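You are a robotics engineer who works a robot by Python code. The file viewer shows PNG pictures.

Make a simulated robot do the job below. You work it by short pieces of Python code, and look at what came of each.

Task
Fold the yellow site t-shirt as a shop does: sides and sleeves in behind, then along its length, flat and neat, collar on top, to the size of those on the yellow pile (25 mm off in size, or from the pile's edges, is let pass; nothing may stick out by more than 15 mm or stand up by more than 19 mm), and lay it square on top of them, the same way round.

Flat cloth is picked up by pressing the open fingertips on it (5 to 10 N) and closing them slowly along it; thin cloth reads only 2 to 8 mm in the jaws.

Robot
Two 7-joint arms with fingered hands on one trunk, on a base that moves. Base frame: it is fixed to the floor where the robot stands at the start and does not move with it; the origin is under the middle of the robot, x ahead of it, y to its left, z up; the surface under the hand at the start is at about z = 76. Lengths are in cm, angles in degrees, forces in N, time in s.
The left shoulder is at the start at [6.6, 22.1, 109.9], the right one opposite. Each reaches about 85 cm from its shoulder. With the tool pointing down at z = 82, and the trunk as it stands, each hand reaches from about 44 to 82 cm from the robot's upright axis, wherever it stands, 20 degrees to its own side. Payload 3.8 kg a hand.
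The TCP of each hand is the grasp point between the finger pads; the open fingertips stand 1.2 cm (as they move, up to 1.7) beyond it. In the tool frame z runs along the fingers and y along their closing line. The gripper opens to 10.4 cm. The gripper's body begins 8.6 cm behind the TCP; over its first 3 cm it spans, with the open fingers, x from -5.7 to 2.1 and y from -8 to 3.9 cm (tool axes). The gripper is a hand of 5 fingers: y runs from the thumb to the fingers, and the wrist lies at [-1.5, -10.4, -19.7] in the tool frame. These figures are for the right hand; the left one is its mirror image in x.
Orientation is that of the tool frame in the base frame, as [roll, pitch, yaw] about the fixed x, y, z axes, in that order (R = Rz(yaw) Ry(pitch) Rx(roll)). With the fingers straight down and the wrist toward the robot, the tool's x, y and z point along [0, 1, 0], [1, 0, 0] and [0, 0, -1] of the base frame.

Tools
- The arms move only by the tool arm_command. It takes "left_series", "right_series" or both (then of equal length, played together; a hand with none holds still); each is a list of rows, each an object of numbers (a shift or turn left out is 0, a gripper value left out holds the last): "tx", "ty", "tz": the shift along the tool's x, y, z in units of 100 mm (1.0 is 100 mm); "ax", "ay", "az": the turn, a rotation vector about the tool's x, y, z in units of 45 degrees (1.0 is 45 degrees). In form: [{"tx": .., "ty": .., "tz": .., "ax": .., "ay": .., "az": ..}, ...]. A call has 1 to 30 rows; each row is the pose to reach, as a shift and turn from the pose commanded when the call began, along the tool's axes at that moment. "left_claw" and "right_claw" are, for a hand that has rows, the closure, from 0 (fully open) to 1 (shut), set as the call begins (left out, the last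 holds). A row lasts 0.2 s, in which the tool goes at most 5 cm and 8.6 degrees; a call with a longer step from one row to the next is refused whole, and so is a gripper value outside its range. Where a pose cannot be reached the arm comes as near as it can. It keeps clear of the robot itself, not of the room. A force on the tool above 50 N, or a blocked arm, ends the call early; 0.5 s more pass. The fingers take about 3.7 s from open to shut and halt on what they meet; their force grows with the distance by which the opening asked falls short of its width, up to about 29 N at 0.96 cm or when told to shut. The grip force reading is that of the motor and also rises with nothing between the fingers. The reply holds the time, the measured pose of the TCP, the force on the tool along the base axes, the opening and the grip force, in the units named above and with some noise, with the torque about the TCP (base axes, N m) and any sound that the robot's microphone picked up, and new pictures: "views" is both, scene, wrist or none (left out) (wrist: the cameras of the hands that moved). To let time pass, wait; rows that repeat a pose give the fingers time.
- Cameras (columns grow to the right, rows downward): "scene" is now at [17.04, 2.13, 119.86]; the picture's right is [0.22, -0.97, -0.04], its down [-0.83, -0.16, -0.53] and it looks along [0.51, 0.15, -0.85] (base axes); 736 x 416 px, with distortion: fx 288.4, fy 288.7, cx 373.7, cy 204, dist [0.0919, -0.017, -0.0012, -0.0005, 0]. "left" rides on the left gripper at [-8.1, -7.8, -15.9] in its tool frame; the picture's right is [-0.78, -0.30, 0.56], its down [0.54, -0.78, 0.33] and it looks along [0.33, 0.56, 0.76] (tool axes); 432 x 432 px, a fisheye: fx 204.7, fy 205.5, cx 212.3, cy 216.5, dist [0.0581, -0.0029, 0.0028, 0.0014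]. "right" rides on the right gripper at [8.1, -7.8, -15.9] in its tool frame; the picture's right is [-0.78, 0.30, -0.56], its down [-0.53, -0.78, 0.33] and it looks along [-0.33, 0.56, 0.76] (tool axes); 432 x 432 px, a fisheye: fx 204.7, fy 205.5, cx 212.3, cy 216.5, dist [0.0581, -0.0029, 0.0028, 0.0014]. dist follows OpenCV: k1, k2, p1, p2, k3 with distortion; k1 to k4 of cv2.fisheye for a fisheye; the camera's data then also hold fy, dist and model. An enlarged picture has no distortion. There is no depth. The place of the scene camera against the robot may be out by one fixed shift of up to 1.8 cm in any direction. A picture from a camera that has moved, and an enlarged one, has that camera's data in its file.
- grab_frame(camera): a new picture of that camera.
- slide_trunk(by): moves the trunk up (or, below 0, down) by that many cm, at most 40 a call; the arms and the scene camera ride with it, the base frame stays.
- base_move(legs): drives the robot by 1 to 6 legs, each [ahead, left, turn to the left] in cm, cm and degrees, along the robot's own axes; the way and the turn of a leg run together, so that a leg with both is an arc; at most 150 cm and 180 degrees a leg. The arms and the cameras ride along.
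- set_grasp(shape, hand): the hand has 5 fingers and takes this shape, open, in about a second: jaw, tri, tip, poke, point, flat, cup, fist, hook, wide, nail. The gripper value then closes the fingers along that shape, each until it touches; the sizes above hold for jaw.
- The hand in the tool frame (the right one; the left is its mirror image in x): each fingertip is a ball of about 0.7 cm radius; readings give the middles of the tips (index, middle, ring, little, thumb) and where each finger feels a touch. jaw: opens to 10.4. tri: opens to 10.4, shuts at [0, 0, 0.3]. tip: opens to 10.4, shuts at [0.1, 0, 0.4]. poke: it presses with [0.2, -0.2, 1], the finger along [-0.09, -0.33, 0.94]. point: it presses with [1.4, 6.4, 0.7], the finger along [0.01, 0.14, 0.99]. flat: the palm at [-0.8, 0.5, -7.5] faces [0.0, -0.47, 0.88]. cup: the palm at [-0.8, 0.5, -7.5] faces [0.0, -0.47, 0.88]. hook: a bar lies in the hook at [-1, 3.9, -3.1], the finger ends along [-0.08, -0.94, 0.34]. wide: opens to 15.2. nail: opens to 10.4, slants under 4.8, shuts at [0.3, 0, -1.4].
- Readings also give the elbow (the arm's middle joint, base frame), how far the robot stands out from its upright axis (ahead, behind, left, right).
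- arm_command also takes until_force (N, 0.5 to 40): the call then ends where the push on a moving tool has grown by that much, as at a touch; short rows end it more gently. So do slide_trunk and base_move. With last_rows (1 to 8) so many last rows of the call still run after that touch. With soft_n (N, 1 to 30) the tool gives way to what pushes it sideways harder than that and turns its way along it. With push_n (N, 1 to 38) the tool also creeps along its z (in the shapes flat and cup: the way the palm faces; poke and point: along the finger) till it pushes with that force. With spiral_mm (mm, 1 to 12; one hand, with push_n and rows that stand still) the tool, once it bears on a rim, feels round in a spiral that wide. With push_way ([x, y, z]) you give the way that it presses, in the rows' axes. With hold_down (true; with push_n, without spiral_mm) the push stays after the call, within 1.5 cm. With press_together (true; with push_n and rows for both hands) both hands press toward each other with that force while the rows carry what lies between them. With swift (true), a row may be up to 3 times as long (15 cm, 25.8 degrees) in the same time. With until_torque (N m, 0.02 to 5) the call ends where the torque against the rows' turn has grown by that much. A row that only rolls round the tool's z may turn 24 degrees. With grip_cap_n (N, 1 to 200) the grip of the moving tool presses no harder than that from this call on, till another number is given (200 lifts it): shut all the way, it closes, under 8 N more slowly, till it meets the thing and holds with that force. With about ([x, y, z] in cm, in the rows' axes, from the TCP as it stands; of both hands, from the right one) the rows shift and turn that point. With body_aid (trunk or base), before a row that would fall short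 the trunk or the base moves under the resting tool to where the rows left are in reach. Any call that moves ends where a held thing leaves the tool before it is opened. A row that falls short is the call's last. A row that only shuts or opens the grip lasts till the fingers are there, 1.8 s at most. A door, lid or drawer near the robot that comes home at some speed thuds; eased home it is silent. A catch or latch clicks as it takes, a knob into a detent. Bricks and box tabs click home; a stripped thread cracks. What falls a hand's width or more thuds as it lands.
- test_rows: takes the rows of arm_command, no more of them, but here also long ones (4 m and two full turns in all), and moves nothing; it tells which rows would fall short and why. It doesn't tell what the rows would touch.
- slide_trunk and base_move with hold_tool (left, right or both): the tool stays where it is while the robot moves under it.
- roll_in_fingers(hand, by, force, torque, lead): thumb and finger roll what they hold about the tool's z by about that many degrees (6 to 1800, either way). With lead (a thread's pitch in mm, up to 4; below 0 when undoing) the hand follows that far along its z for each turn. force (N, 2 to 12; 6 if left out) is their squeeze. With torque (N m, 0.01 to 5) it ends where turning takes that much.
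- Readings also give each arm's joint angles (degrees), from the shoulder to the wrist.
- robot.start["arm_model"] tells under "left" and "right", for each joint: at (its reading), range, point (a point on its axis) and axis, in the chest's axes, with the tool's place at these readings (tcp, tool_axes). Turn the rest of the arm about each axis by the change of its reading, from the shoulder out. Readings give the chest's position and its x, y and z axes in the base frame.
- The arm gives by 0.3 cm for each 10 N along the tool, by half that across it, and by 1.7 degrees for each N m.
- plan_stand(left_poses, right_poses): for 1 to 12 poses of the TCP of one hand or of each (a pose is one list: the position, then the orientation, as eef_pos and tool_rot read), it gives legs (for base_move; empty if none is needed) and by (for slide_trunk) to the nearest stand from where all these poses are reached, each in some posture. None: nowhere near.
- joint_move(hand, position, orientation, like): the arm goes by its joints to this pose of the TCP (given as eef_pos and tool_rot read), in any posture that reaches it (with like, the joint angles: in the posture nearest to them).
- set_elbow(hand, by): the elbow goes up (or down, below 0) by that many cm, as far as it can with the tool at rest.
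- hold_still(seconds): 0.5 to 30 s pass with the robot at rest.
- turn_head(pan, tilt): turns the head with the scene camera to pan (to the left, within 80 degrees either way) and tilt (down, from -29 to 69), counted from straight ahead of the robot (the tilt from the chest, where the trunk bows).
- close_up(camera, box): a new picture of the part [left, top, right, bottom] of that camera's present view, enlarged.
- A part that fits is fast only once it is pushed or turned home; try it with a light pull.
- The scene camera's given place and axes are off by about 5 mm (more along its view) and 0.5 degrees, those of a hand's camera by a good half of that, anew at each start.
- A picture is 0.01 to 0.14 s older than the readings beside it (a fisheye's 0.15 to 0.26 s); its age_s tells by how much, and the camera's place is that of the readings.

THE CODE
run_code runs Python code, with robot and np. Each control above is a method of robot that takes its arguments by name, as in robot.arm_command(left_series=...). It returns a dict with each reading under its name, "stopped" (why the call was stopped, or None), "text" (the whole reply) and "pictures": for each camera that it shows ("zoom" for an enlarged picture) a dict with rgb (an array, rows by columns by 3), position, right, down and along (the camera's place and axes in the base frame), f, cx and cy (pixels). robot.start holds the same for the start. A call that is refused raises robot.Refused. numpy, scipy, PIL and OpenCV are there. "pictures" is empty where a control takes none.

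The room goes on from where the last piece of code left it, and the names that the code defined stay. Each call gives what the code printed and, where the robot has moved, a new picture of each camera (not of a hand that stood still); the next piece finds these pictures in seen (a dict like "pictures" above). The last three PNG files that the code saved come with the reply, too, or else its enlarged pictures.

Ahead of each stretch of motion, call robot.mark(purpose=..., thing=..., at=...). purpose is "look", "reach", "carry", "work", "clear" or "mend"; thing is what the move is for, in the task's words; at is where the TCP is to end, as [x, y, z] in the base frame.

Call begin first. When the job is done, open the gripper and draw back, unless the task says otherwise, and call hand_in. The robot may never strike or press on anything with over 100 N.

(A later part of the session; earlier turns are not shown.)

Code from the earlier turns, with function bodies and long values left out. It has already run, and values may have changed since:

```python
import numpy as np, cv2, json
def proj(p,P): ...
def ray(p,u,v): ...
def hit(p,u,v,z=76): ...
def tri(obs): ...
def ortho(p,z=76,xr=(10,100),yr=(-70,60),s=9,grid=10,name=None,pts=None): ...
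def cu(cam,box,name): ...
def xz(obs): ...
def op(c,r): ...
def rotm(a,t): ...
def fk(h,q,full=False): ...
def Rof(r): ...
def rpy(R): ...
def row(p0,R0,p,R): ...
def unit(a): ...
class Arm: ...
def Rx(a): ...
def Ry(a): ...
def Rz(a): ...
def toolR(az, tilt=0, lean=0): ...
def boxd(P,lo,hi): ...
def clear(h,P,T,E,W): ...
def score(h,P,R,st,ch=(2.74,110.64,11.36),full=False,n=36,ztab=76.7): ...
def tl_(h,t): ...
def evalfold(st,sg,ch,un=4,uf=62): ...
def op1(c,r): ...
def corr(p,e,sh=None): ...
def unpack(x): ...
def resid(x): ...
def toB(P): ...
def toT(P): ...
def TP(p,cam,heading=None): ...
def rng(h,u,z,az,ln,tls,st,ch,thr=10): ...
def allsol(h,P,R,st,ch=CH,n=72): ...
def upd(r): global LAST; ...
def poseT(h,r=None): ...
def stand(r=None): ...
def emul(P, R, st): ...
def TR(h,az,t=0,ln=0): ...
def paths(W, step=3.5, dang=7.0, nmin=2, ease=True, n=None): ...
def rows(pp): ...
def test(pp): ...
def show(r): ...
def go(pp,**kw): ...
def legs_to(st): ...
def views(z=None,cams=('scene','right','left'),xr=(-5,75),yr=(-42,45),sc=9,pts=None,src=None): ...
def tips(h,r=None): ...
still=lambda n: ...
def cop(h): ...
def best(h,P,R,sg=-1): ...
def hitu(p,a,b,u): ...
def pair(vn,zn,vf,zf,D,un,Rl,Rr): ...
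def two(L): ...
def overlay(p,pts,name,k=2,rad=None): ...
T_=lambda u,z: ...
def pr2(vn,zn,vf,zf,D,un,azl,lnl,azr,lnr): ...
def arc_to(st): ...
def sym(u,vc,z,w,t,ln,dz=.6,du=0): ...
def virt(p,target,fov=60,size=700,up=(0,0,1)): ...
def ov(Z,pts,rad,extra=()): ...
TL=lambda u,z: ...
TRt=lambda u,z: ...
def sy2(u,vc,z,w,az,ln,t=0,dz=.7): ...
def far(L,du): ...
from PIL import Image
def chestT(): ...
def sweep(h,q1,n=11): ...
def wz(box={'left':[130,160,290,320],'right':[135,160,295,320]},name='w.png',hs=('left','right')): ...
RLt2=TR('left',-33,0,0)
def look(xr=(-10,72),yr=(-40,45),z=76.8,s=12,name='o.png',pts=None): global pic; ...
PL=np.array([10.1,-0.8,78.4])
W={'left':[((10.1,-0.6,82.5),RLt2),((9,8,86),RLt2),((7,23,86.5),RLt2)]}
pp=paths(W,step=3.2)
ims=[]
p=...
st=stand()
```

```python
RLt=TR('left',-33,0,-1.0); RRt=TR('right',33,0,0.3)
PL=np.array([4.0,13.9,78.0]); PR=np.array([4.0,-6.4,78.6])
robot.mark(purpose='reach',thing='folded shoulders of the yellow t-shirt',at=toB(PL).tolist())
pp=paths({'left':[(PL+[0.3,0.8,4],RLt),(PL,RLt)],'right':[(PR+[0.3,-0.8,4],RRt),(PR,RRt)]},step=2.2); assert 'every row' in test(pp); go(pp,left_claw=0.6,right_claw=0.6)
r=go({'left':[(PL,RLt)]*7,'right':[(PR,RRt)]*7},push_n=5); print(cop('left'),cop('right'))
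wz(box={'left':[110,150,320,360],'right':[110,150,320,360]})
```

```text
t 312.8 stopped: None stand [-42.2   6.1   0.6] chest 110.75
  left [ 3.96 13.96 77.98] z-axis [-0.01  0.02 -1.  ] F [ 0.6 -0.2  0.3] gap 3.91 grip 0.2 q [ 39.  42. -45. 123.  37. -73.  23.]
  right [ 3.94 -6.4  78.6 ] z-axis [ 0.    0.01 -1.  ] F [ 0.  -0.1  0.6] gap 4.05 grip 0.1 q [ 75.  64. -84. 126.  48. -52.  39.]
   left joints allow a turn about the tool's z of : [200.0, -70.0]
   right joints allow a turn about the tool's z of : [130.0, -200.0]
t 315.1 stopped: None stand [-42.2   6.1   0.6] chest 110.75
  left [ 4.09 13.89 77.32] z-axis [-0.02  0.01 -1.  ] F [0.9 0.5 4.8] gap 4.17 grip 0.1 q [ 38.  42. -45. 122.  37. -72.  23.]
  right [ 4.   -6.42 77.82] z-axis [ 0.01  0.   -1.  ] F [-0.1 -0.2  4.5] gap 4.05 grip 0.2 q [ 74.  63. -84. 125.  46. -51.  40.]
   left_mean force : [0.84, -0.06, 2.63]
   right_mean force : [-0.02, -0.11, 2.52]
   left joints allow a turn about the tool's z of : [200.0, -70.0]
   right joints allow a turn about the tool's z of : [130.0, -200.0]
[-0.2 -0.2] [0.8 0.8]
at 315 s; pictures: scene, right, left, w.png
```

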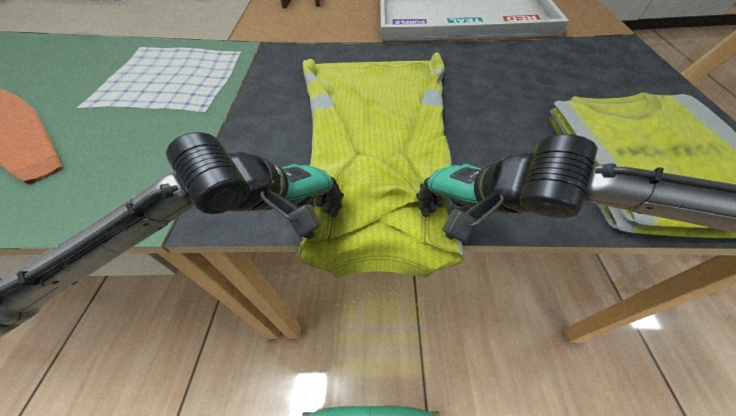

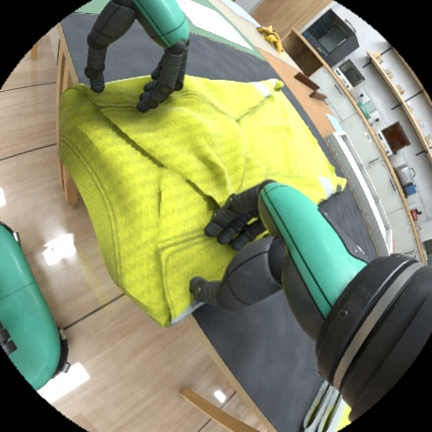

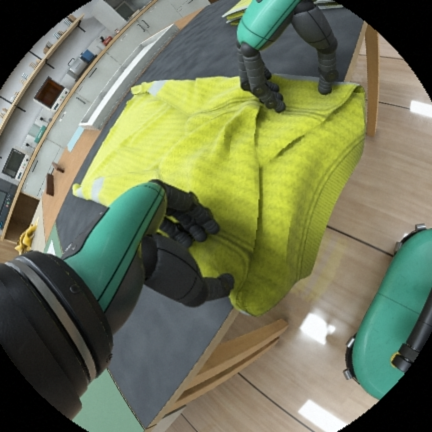

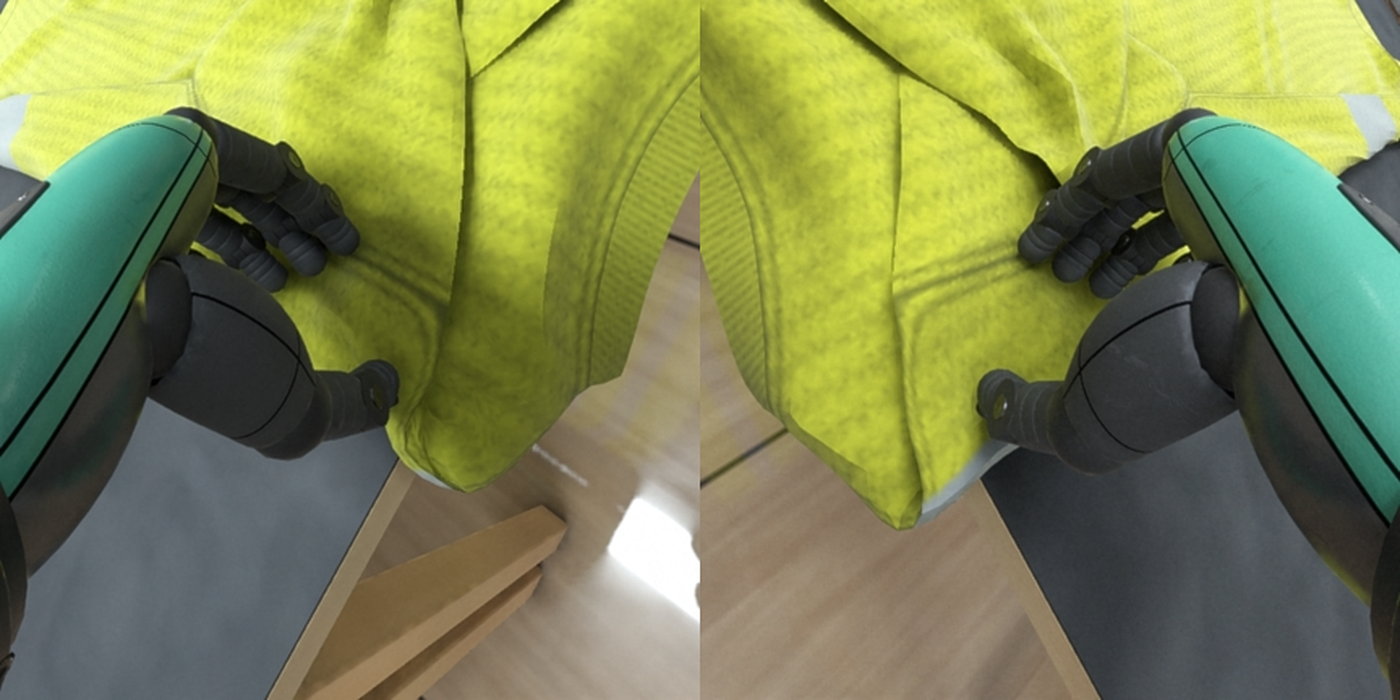

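```python
PL[2]=77.32; PR[2]=77.82
r=go({'left':[(PL+[-1.2*min(1,i/11),0,0],RLt) for i in range(1,15)],'right':[(PR+[-1.2*min(1,i/11),0,0],RRt) for i in range(1,15)]},push_n=5,left_claw=1,right_claw=1,grip_cap_n=6)
robot.mark(purpose='work',thing='yellow t-shirt, smoothed along its length',at=toB(np.array([1.0,14,78])).tolist())
W={'left':[((2.5,13.9,78.1),RLt),((0.8,13.9,78.0),RLt)],'right':[((2.6,-6.4,78.6),RRt),((1.5,-6.4,78.5),RRt)]}
pp=paths(W,step=0.6); assert 'every row' in test(pp); go(pp,grip_cap_n=8)
wz(box={'left':[110,150,320,360],'right':[110,150,320,360]})
look()
cu('scene',[230,40,530,290],'b.png');
```

```text
t 318.5 stopped: None stand [-42.2   6.1   0.6] chest 110.75
  left [ 2.84 13.91 77.31] z-axis [-0.01  0.01 -1.  ] F [2.1 0.1 6.2] gap 0.0 grip 5.7 q [ 37.  44. -45. 125.  36. -72.  24.]
  right [ 2.9  -6.37 77.83] z-axis [ 0.01  0.   -1.  ] F [2.5 0.2 4.3] gap 0.0 grip 5.8 q [ 73.  64. -84. 128.  44. -52.  42.]
   left_mean force : [2.01, 0.25, 4.74]
   right_mean force : [2.5, -0.16, 4.69]
   left joints allow a turn about the tool's z of : [200.0, -70.0]
   right joints allow a turn about the tool's z of : [130.0, -200.0]
t 321.1 stopped: None stand [-42.2   6.1   0.6] chest 110.76
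  left [ 0.72 13.93 77.77] z-axis [-0.02  0.01 -1.  ] F [ 1.5 -0.5  0.3] gap 0.0 grip 8.1 q [ 35.  45. -45. 129.  34. -74.  27.]
  right [ 1.47 -6.43 78.3 ] z-axis [ 0.  0. -1.] F [0.8 0.  0.5] gap 0.0 grip 7.8 q [ 73.  66. -84. 131.  44. -53.  42.]
   left joints allow a turn about the tool's z of : [210.0, -60.0]
   right joints allow a turn about the tool's z of : [120.0, -210.0]
at 321 s; pictures: scene, right, left, w.png, o.png, b.png
```

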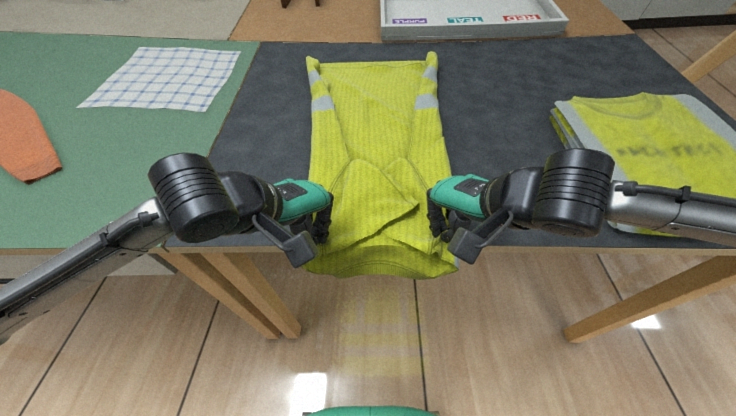

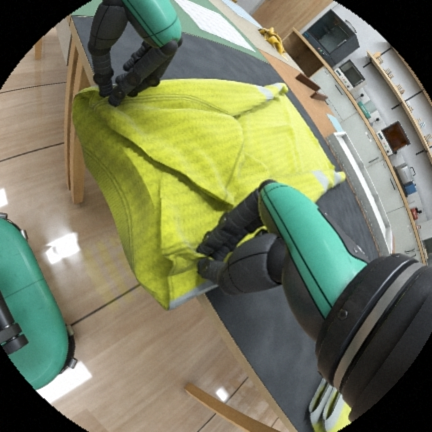

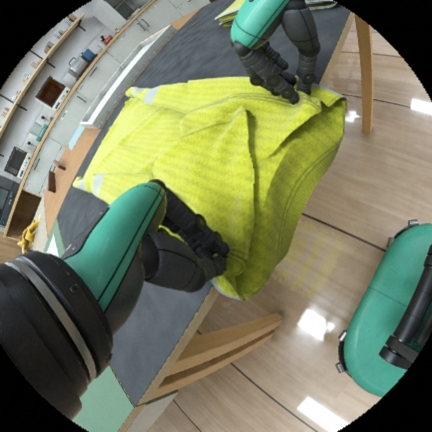

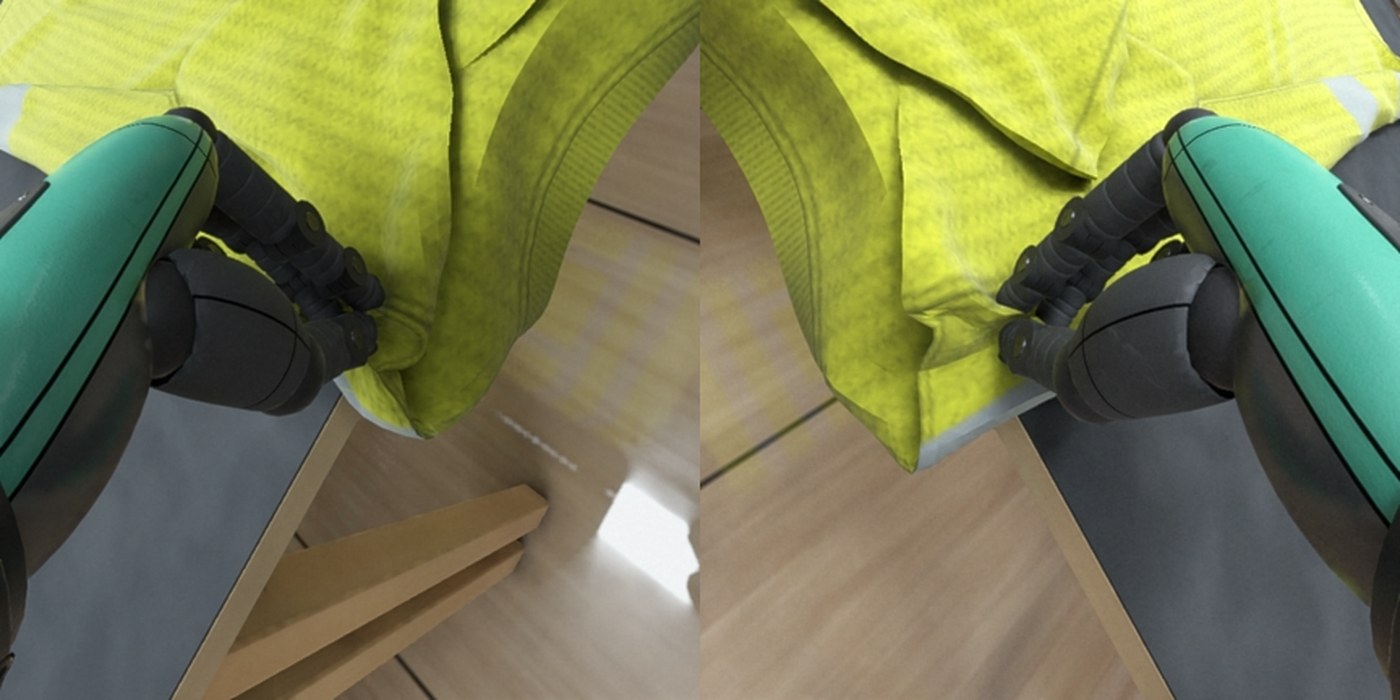

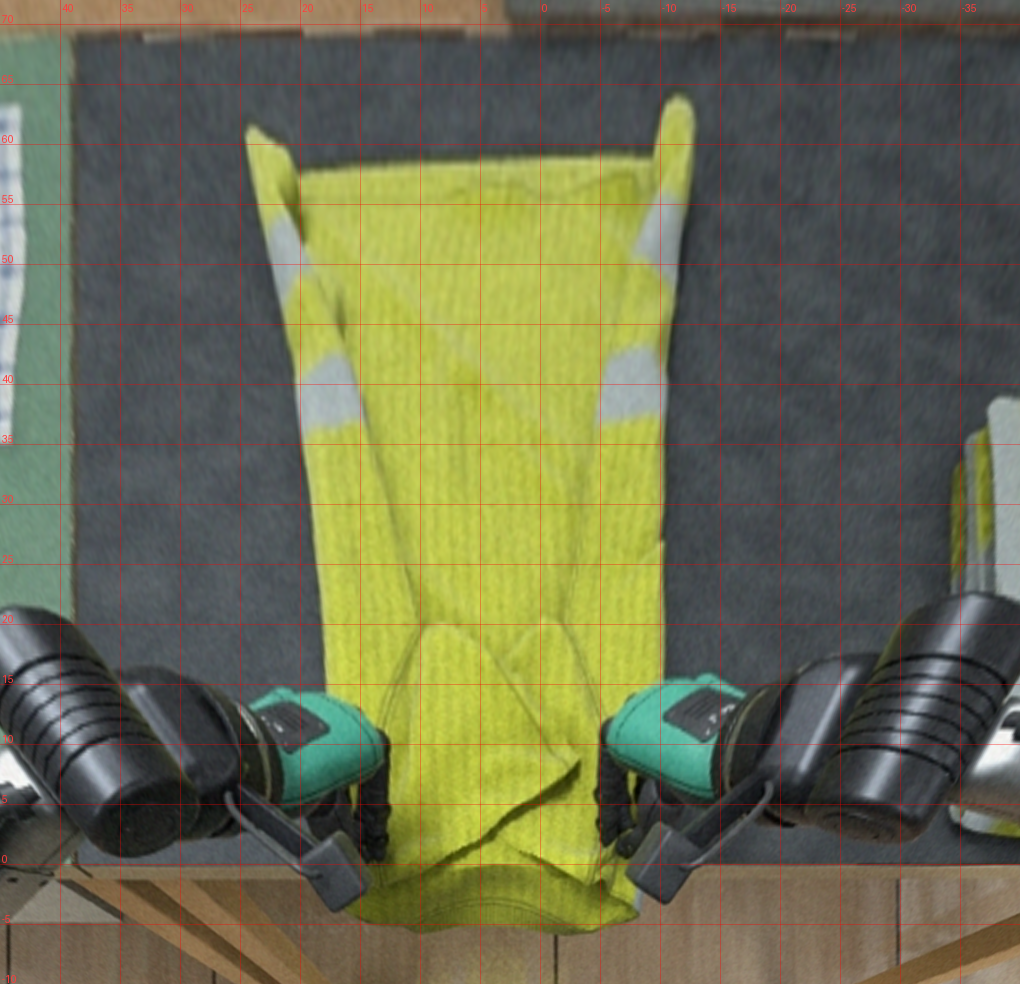

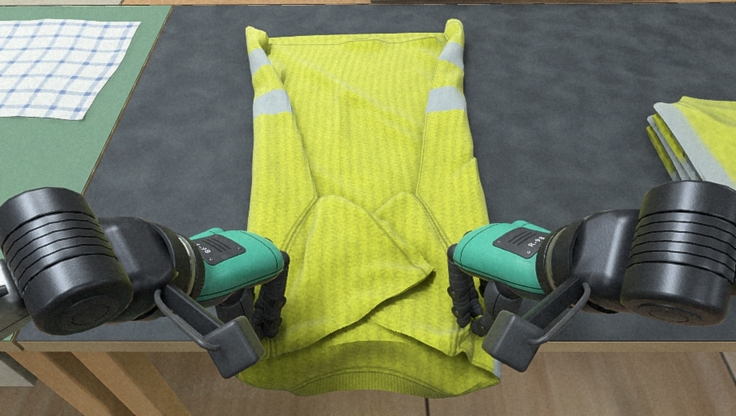

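```python
PL,RL=poseT('left'); PR,RR=poseT('right')
robot.mark(purpose='clear',thing='shoulders of the yellow t-shirt',at=toB(np.array([30,22,88])).tolist())
pp={'left':[(PL+[-0.15*i,0,0.25*i],RL) for i in range(1,6)],'right':[(PR+[-0.15*i,0,0.25*i],RR) for i in range(1,6)]}
assert 'every row' in test(pp); go(pp,left_claw=0.64,right_claw=0.64)
RLh=TR('left',-15,0,3); RRh=TR('right',15,0,3)
W={'left':[(PL+[0.8,0.5,5],RL),((14,19,87),TR('left',-26,0,1)),((30,24,88),RLh)],'right':[(PR+[0.8,-0.5,5],RR),((14,-10,87.5),TR('right',26,0,1)),((30,-14,88.5),RRh)]}
pp=paths(W,step=3.8); print(test(pp)); assert 'every row' in test(pp); go(pp)
look()
cu('scene',[230,40,530,290],'b.png');
ims=[]
for h in('left','right'):
    p=robot.grab_frame(camera=h)['pictures'][h]; ims.append(np.array(Image.fromarray(p['rgb']).resize((864,864),Image.LANCZOS)))
Image.fromarray(np.hstack(ims)).save('w.png')
```

```text
t 322.7 stopped: None stand [-42.2   6.1   0.6] chest 110.76
  left [ 0.   13.88 79.02] z-axis [-0.02  0.01 -1.  ] F [ 0.5 -0.2 -0.4] gap 3.79 grip 0.1 q [ 35.  46. -44. 132.  35. -76.  28.]
  right [ 0.69 -6.49 79.51] z-axis [ 0.  0. -1.] F [-0.3 -0.3  0.4] gap 3.64 grip 0.1 q [ 73.  67. -83. 133.  45. -54.  43.]
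   left joints allow a turn about the tool's z of : [210.0, -60.0]
   right joints allow a turn about the tool's z of : [120.0, -210.0]
every row is in reach
t 326.2 stopped: None stand [-42.2   6.1   0.6] chest 110.76
  left [30.01 23.93 87.88] z-axis [ 0.05 -0.02 -1.  ] F [ 0.3 -0.1 -0.3] gap 3.79 grip 0.1 q [ 71.  24. -38.  66.  43. -69.   6.]
  right [ 30.   -14.01  88.47] z-axis [ 0.05  0.02 -1.  ] F [-0.4  0.4  0.3] gap 3.64 grip 0.0 q [ 90.  38. -74.  68.  67. -56.  17.]
   left joints allow a turn about the tool's z of : [50.0, -90.0]
   right joints allow a turn about the tool's z of : [90.0, -50.0]
at 326 s; pictures: scene, right, left, o.png, b.png, w.png
```

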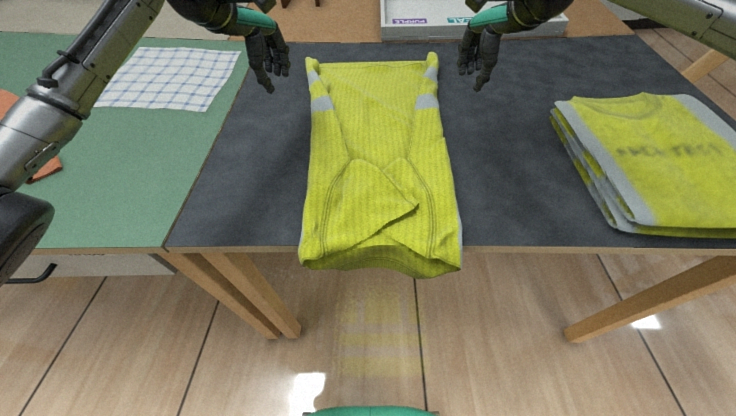

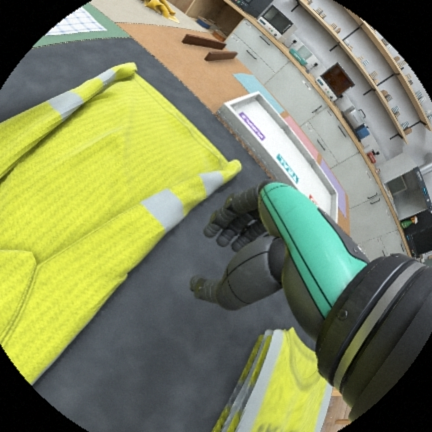

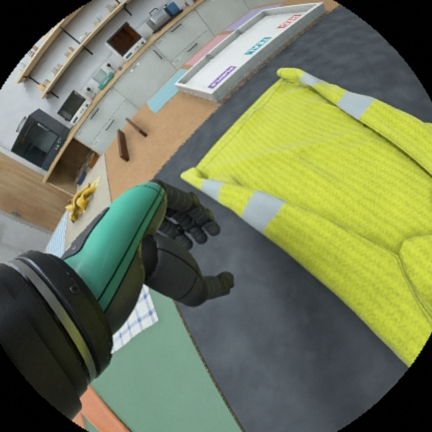

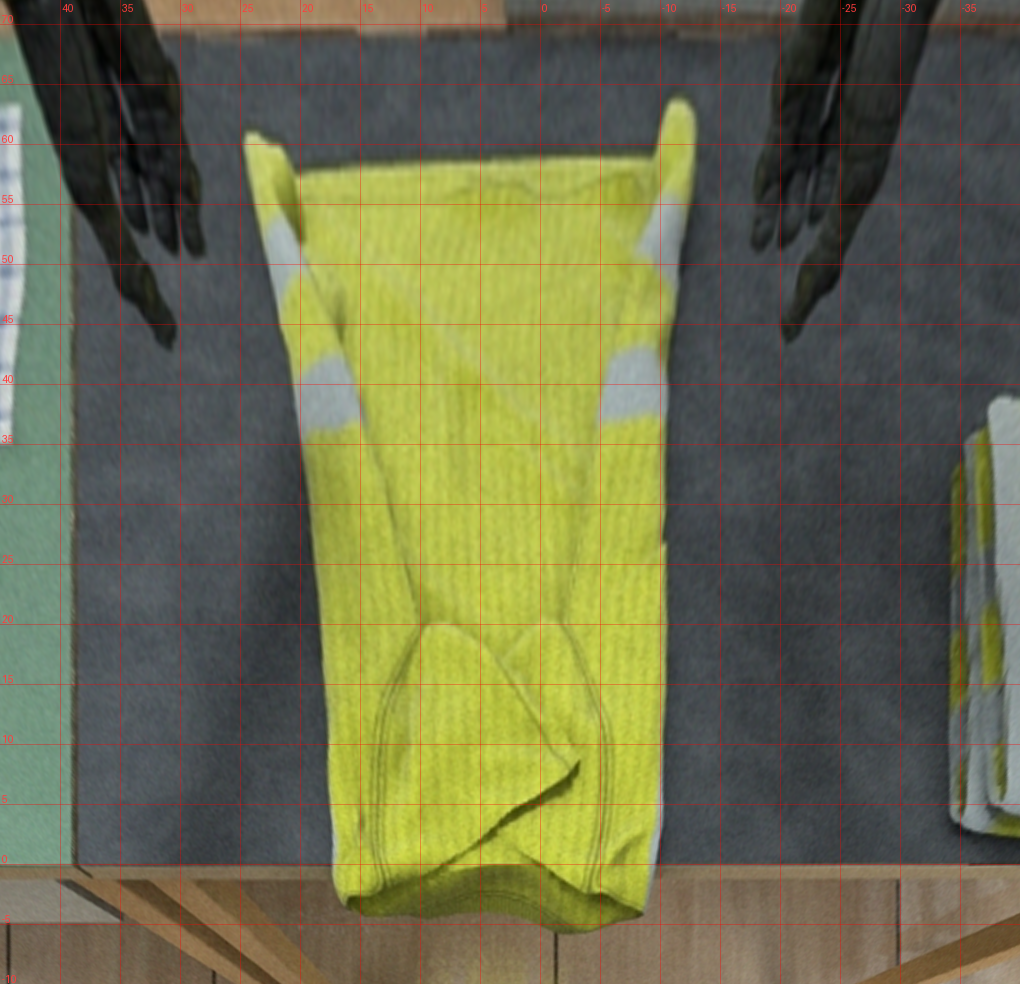

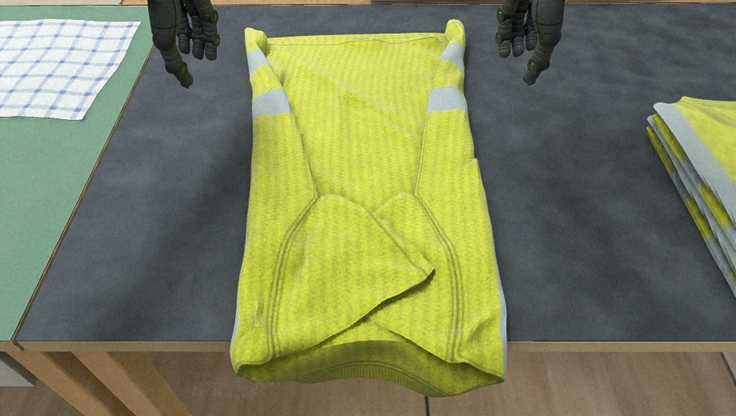

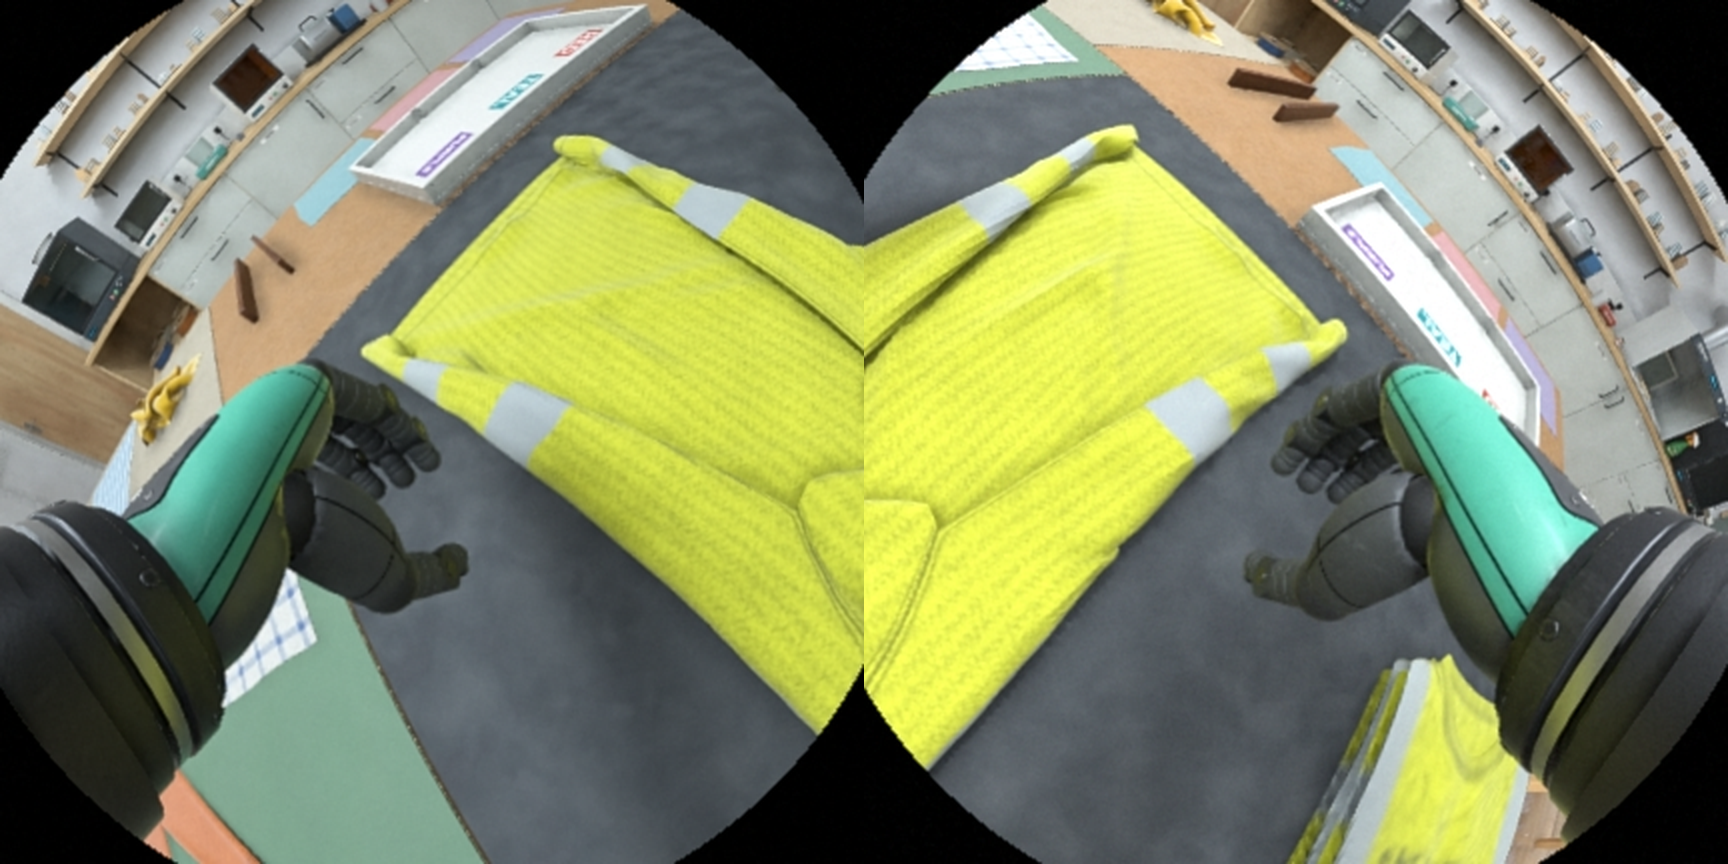

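```python
robot.mark(purpose='reach',thing='hem corners of the yellow t-shirt',at=toB(np.array([55,21,80])).tolist())
r=upd(robot.slide_trunk(by=-6)); show(r); print(r['chest position'],r['chest axes'],r['stands out'])
C,A=chestT(); n=stand(); print('chest rel',Rz(-n[2])@(C-[n[0],n[1],0]), np.degrees(np.arcsin(-A[2,0])))
robot.mark(purpose='look',thing='gap between the robot and the overhanging collar',at=r['left_eef_pos'])
r=upd(robot.turn_head(pan=0,tilt=62))
pic=TP(r['pictures']['scene'],'scene'); print(pic['position'],pic['along'])
Image.fromarray(r['pictures']['scene']['rgb']).resize((1472,832),Image.LANCZOS).save('s.png')
```

```text
t 327.5 stopped: None stand [-42.2   6.1   0.6] chest 104.07
  left [29.99 23.96 82.13] z-axis [ 0.05 -0.02 -1.  ] F [ 0.7 -0.6  0. ] gap 3.79 grip 0.1 q [ 69.  20. -25.  76.  34. -78.   4.]
  right [ 29.89 -14.05  82.67] z-axis [ 0.05  0.02 -1.  ] F [-0.3 -0.   0.2] gap 3.64 grip 0.1 q [ 75.  33. -40.  78.  47. -72.  12.]
[-7.31, 23.51, 104.07] [[0.951, -0.1191, -0.2854], [0.1242, 0.9923, 0.0], [0.2832, -0.0354, 0.9584]] [78.0, 38.0, 38.0, 44.0]
chest rel [  5.23069281  -0.50631288 104.07      ] 16.58275998609563
[-23.62153919   4.54286456 108.55924158] [ 0.19889583  0.00341337 -0.98005702]
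at 329 s; pictures: scene, right, left, s.png
```

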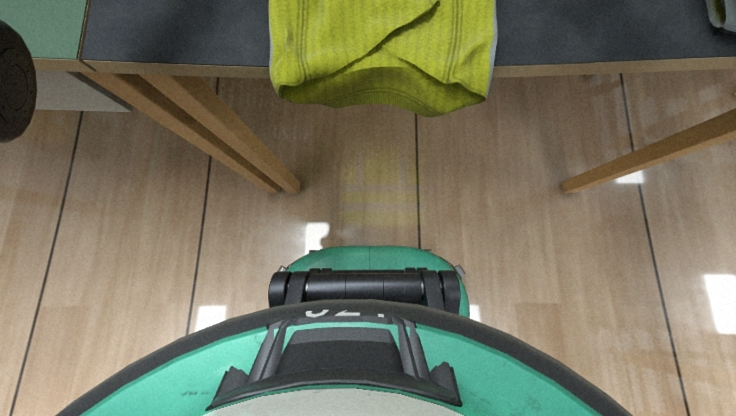

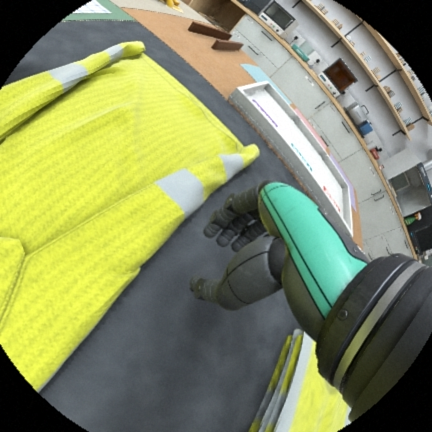

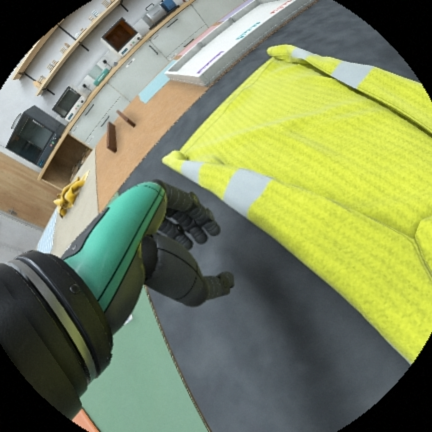

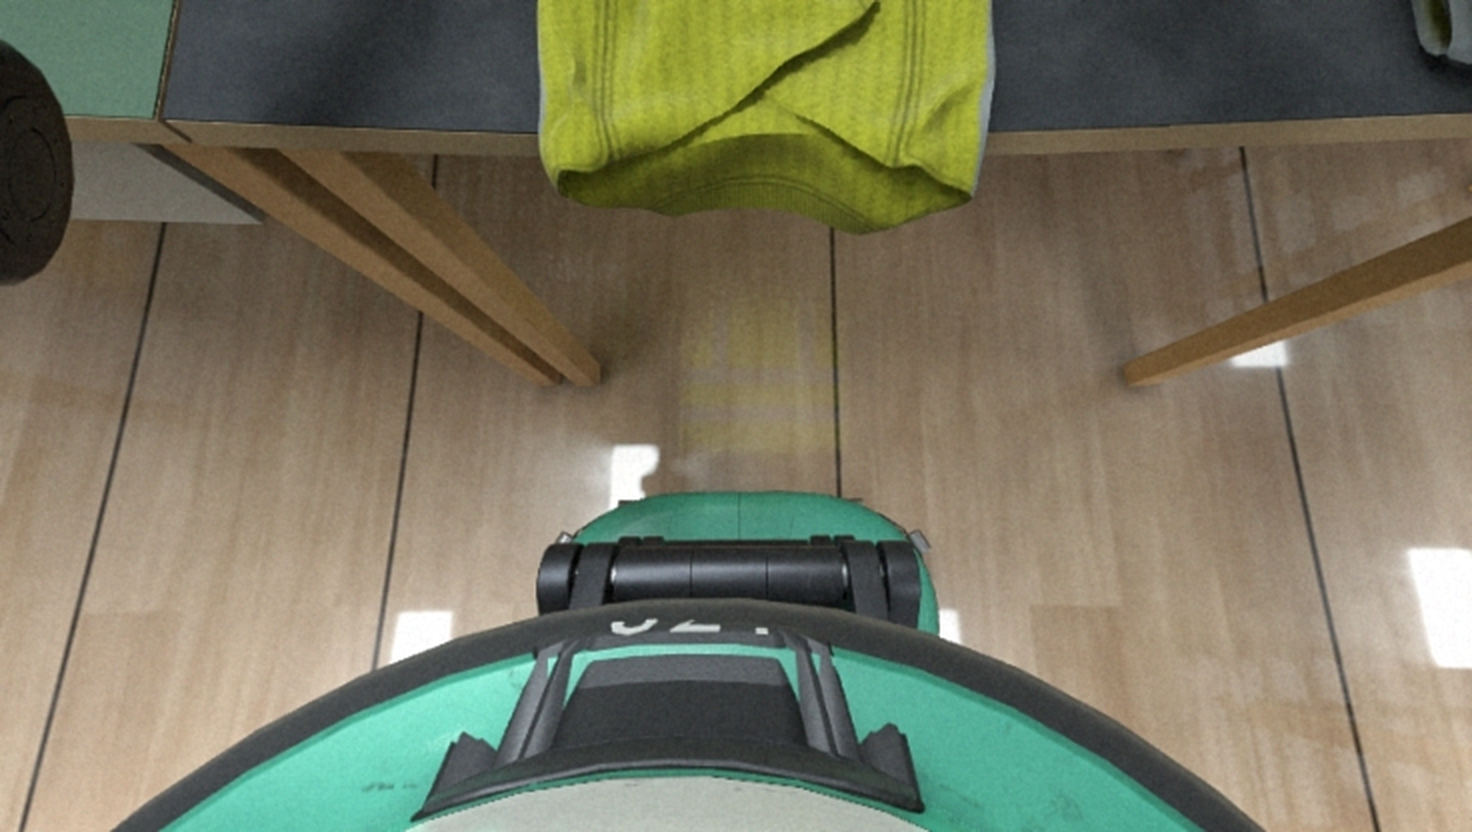

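```python
CH2=(5.23,104.07,16.58)
robot.mark(purpose='reach',thing='hem corners of the yellow t-shirt',at=toB(np.array([55,21,80])).tolist())
r=upd(robot.turn_head(pan=0,tilt=30))
r=upd(robot.base_move(legs=arc_to((-21.7,5.2,0)))); show(r)
look()
cu('scene',[260,90,480,214],'b.png')
ims=[]
for h in('left','right'):
    p=robot.grab_frame(camera=h)['pictures'][h]; ims.append(np.array(Image.fromarray(p['rgb']).resize((864,864),Image.LANCZOS)))
Image.fromarray(np.hstack(ims)).save('w.png')
```

```text
t 332.6 stopped: None stand [-21.8   4.5   0.3] chest 104.06
  left [50.6  22.28 81.96] z-axis [ 0.05 -0.02 -1.  ] F [ 0.4 -0.6 -0.1] gap 3.79 grip 0.1 q [ 69.  20. -26.  76.  34. -78.   4.]
  right [ 50.14 -15.62  82.5 ] z-axis [ 0.05  0.02 -1.  ] F [-0.2 -0.1  0.3] gap 3.64 grip 0.1 q [ 75.  33. -41.  77.  47. -72.  12.]
at 333 s; pictures: scene, right, left, o.png, b.png, w.png
```

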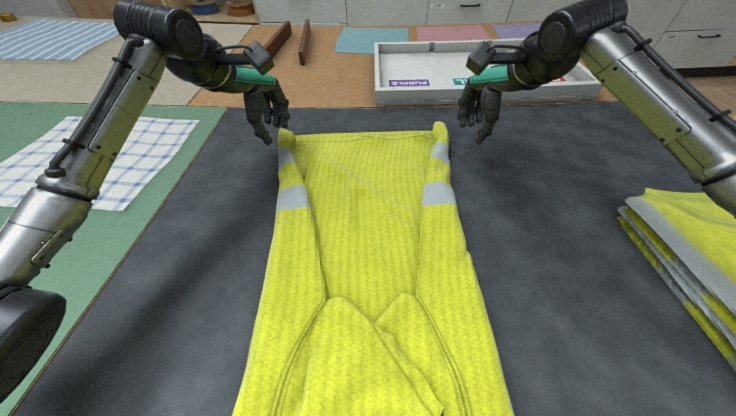

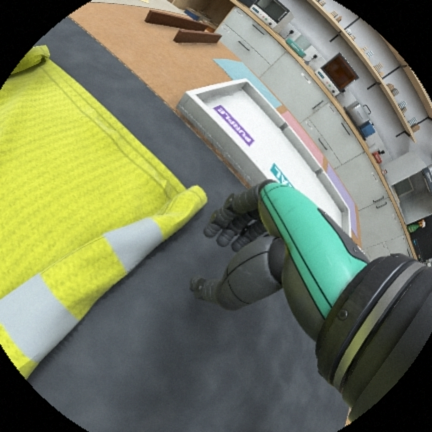

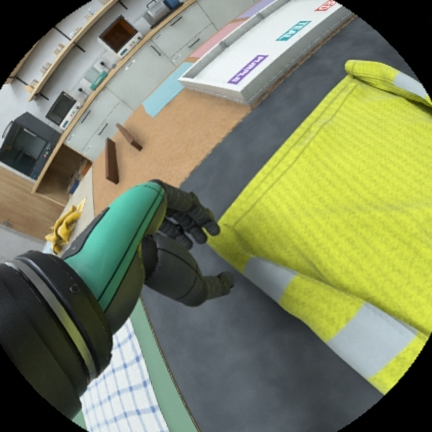

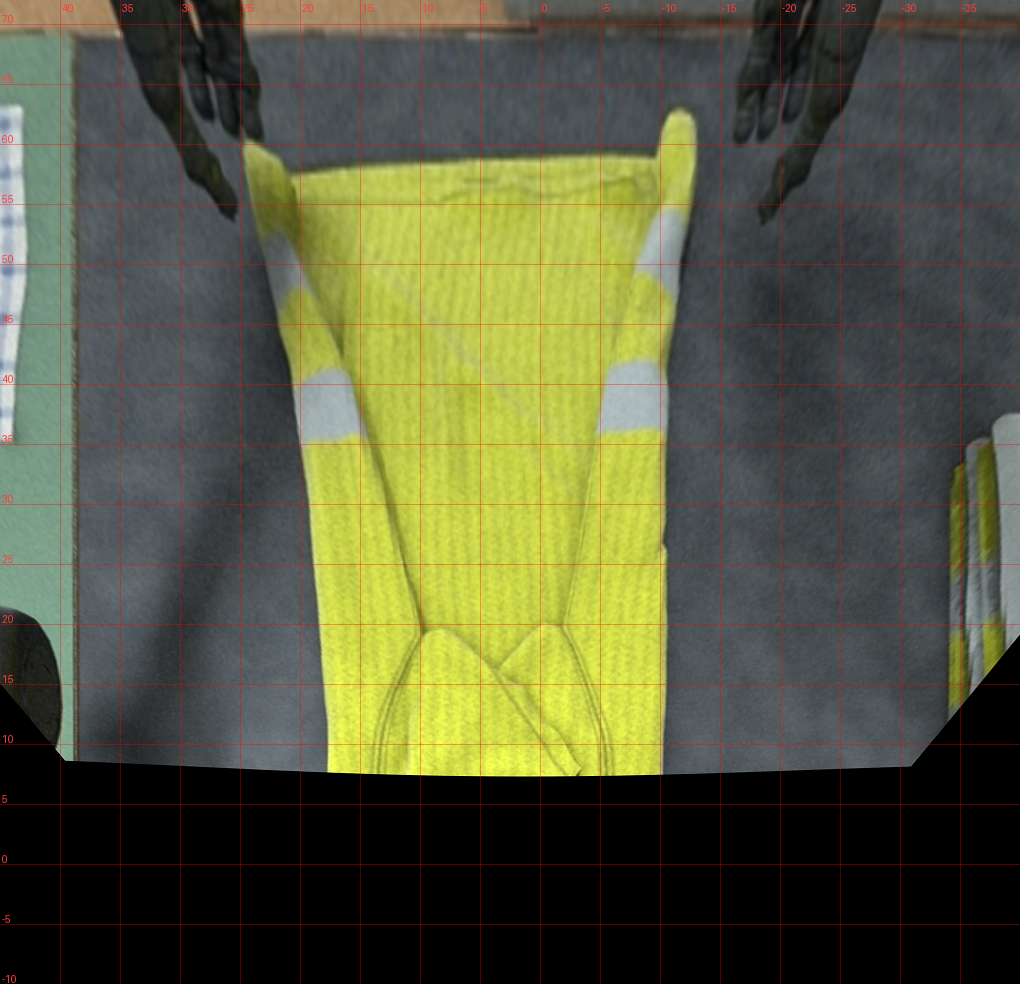

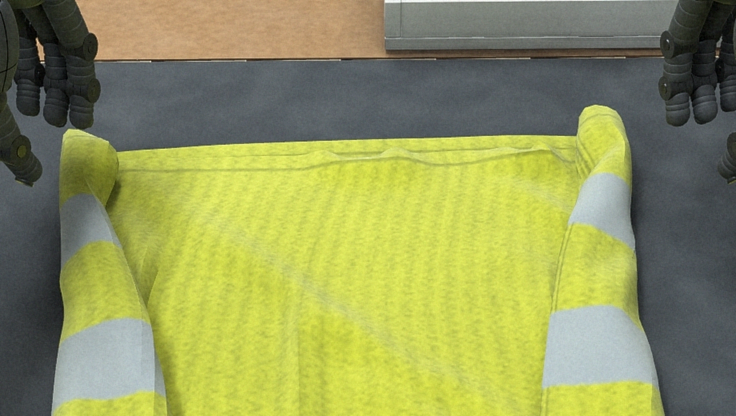

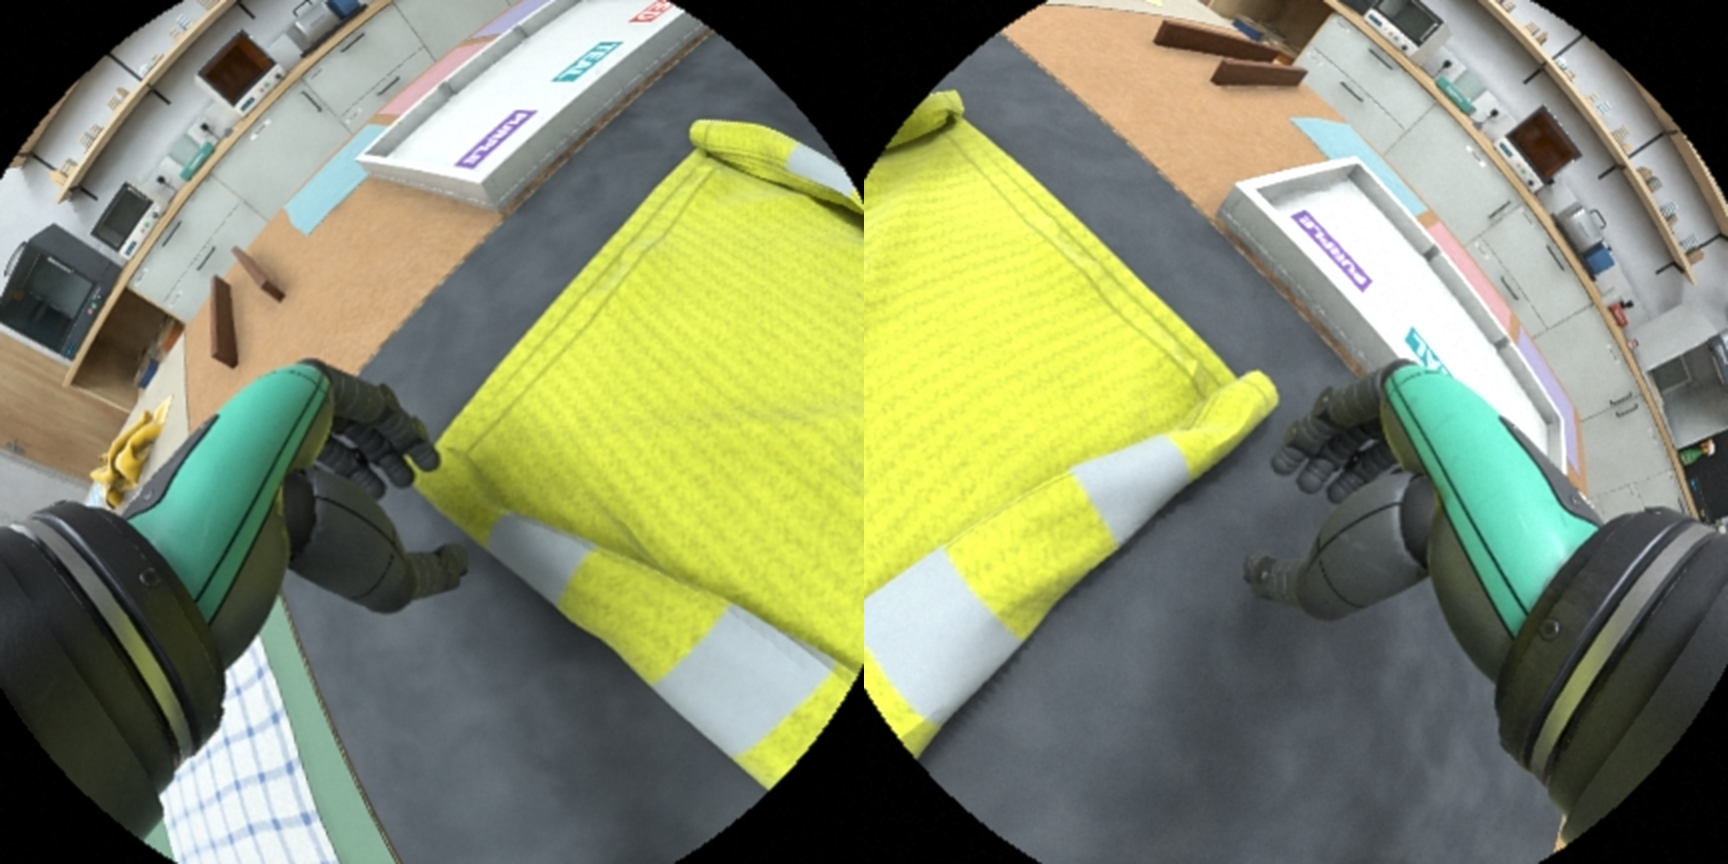

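```python
Z={}
def zz(key,cam,box):
    p=robot.close_up(camera=cam,box=box)['pictures']['zoom']; Z[key]=TP(p,cam); return p['rgb']
def enh(a): 
    a=a.astype(float); lo,hi=np.percentile(a,1),np.percentile(a,99.7); return np.clip((a-lo)/(hi-lo)*255,0,255).astype('u1')
a=zz('sL','scene',[250,115,372,184]); b=zz('sR','scene',[370,112,492,181])
Image.fromarray(np.vstack([a,b])).resize((1104,1248),Image.LANCZOS).save('a.png')
a=zz('lL','left',[200,205,310,315]); b=zz('rL','right',[0,25,72,97])
Image.fromarray(np.hstack([enh(a),enh(b)])).resize((1512,756),Image.LANCZOS).save('b.png')
a=zz('lR','left',[340,40,425,125]); b=zz('rR','right',[100,170,215,285])
Image.fromarray(np.hstack([enh(a),enh(b)])).resize((1512,756),Image.LANCZOS).save('c.png')
```

```text
at 333 s; pictures: a.png, b.png, c.png
```

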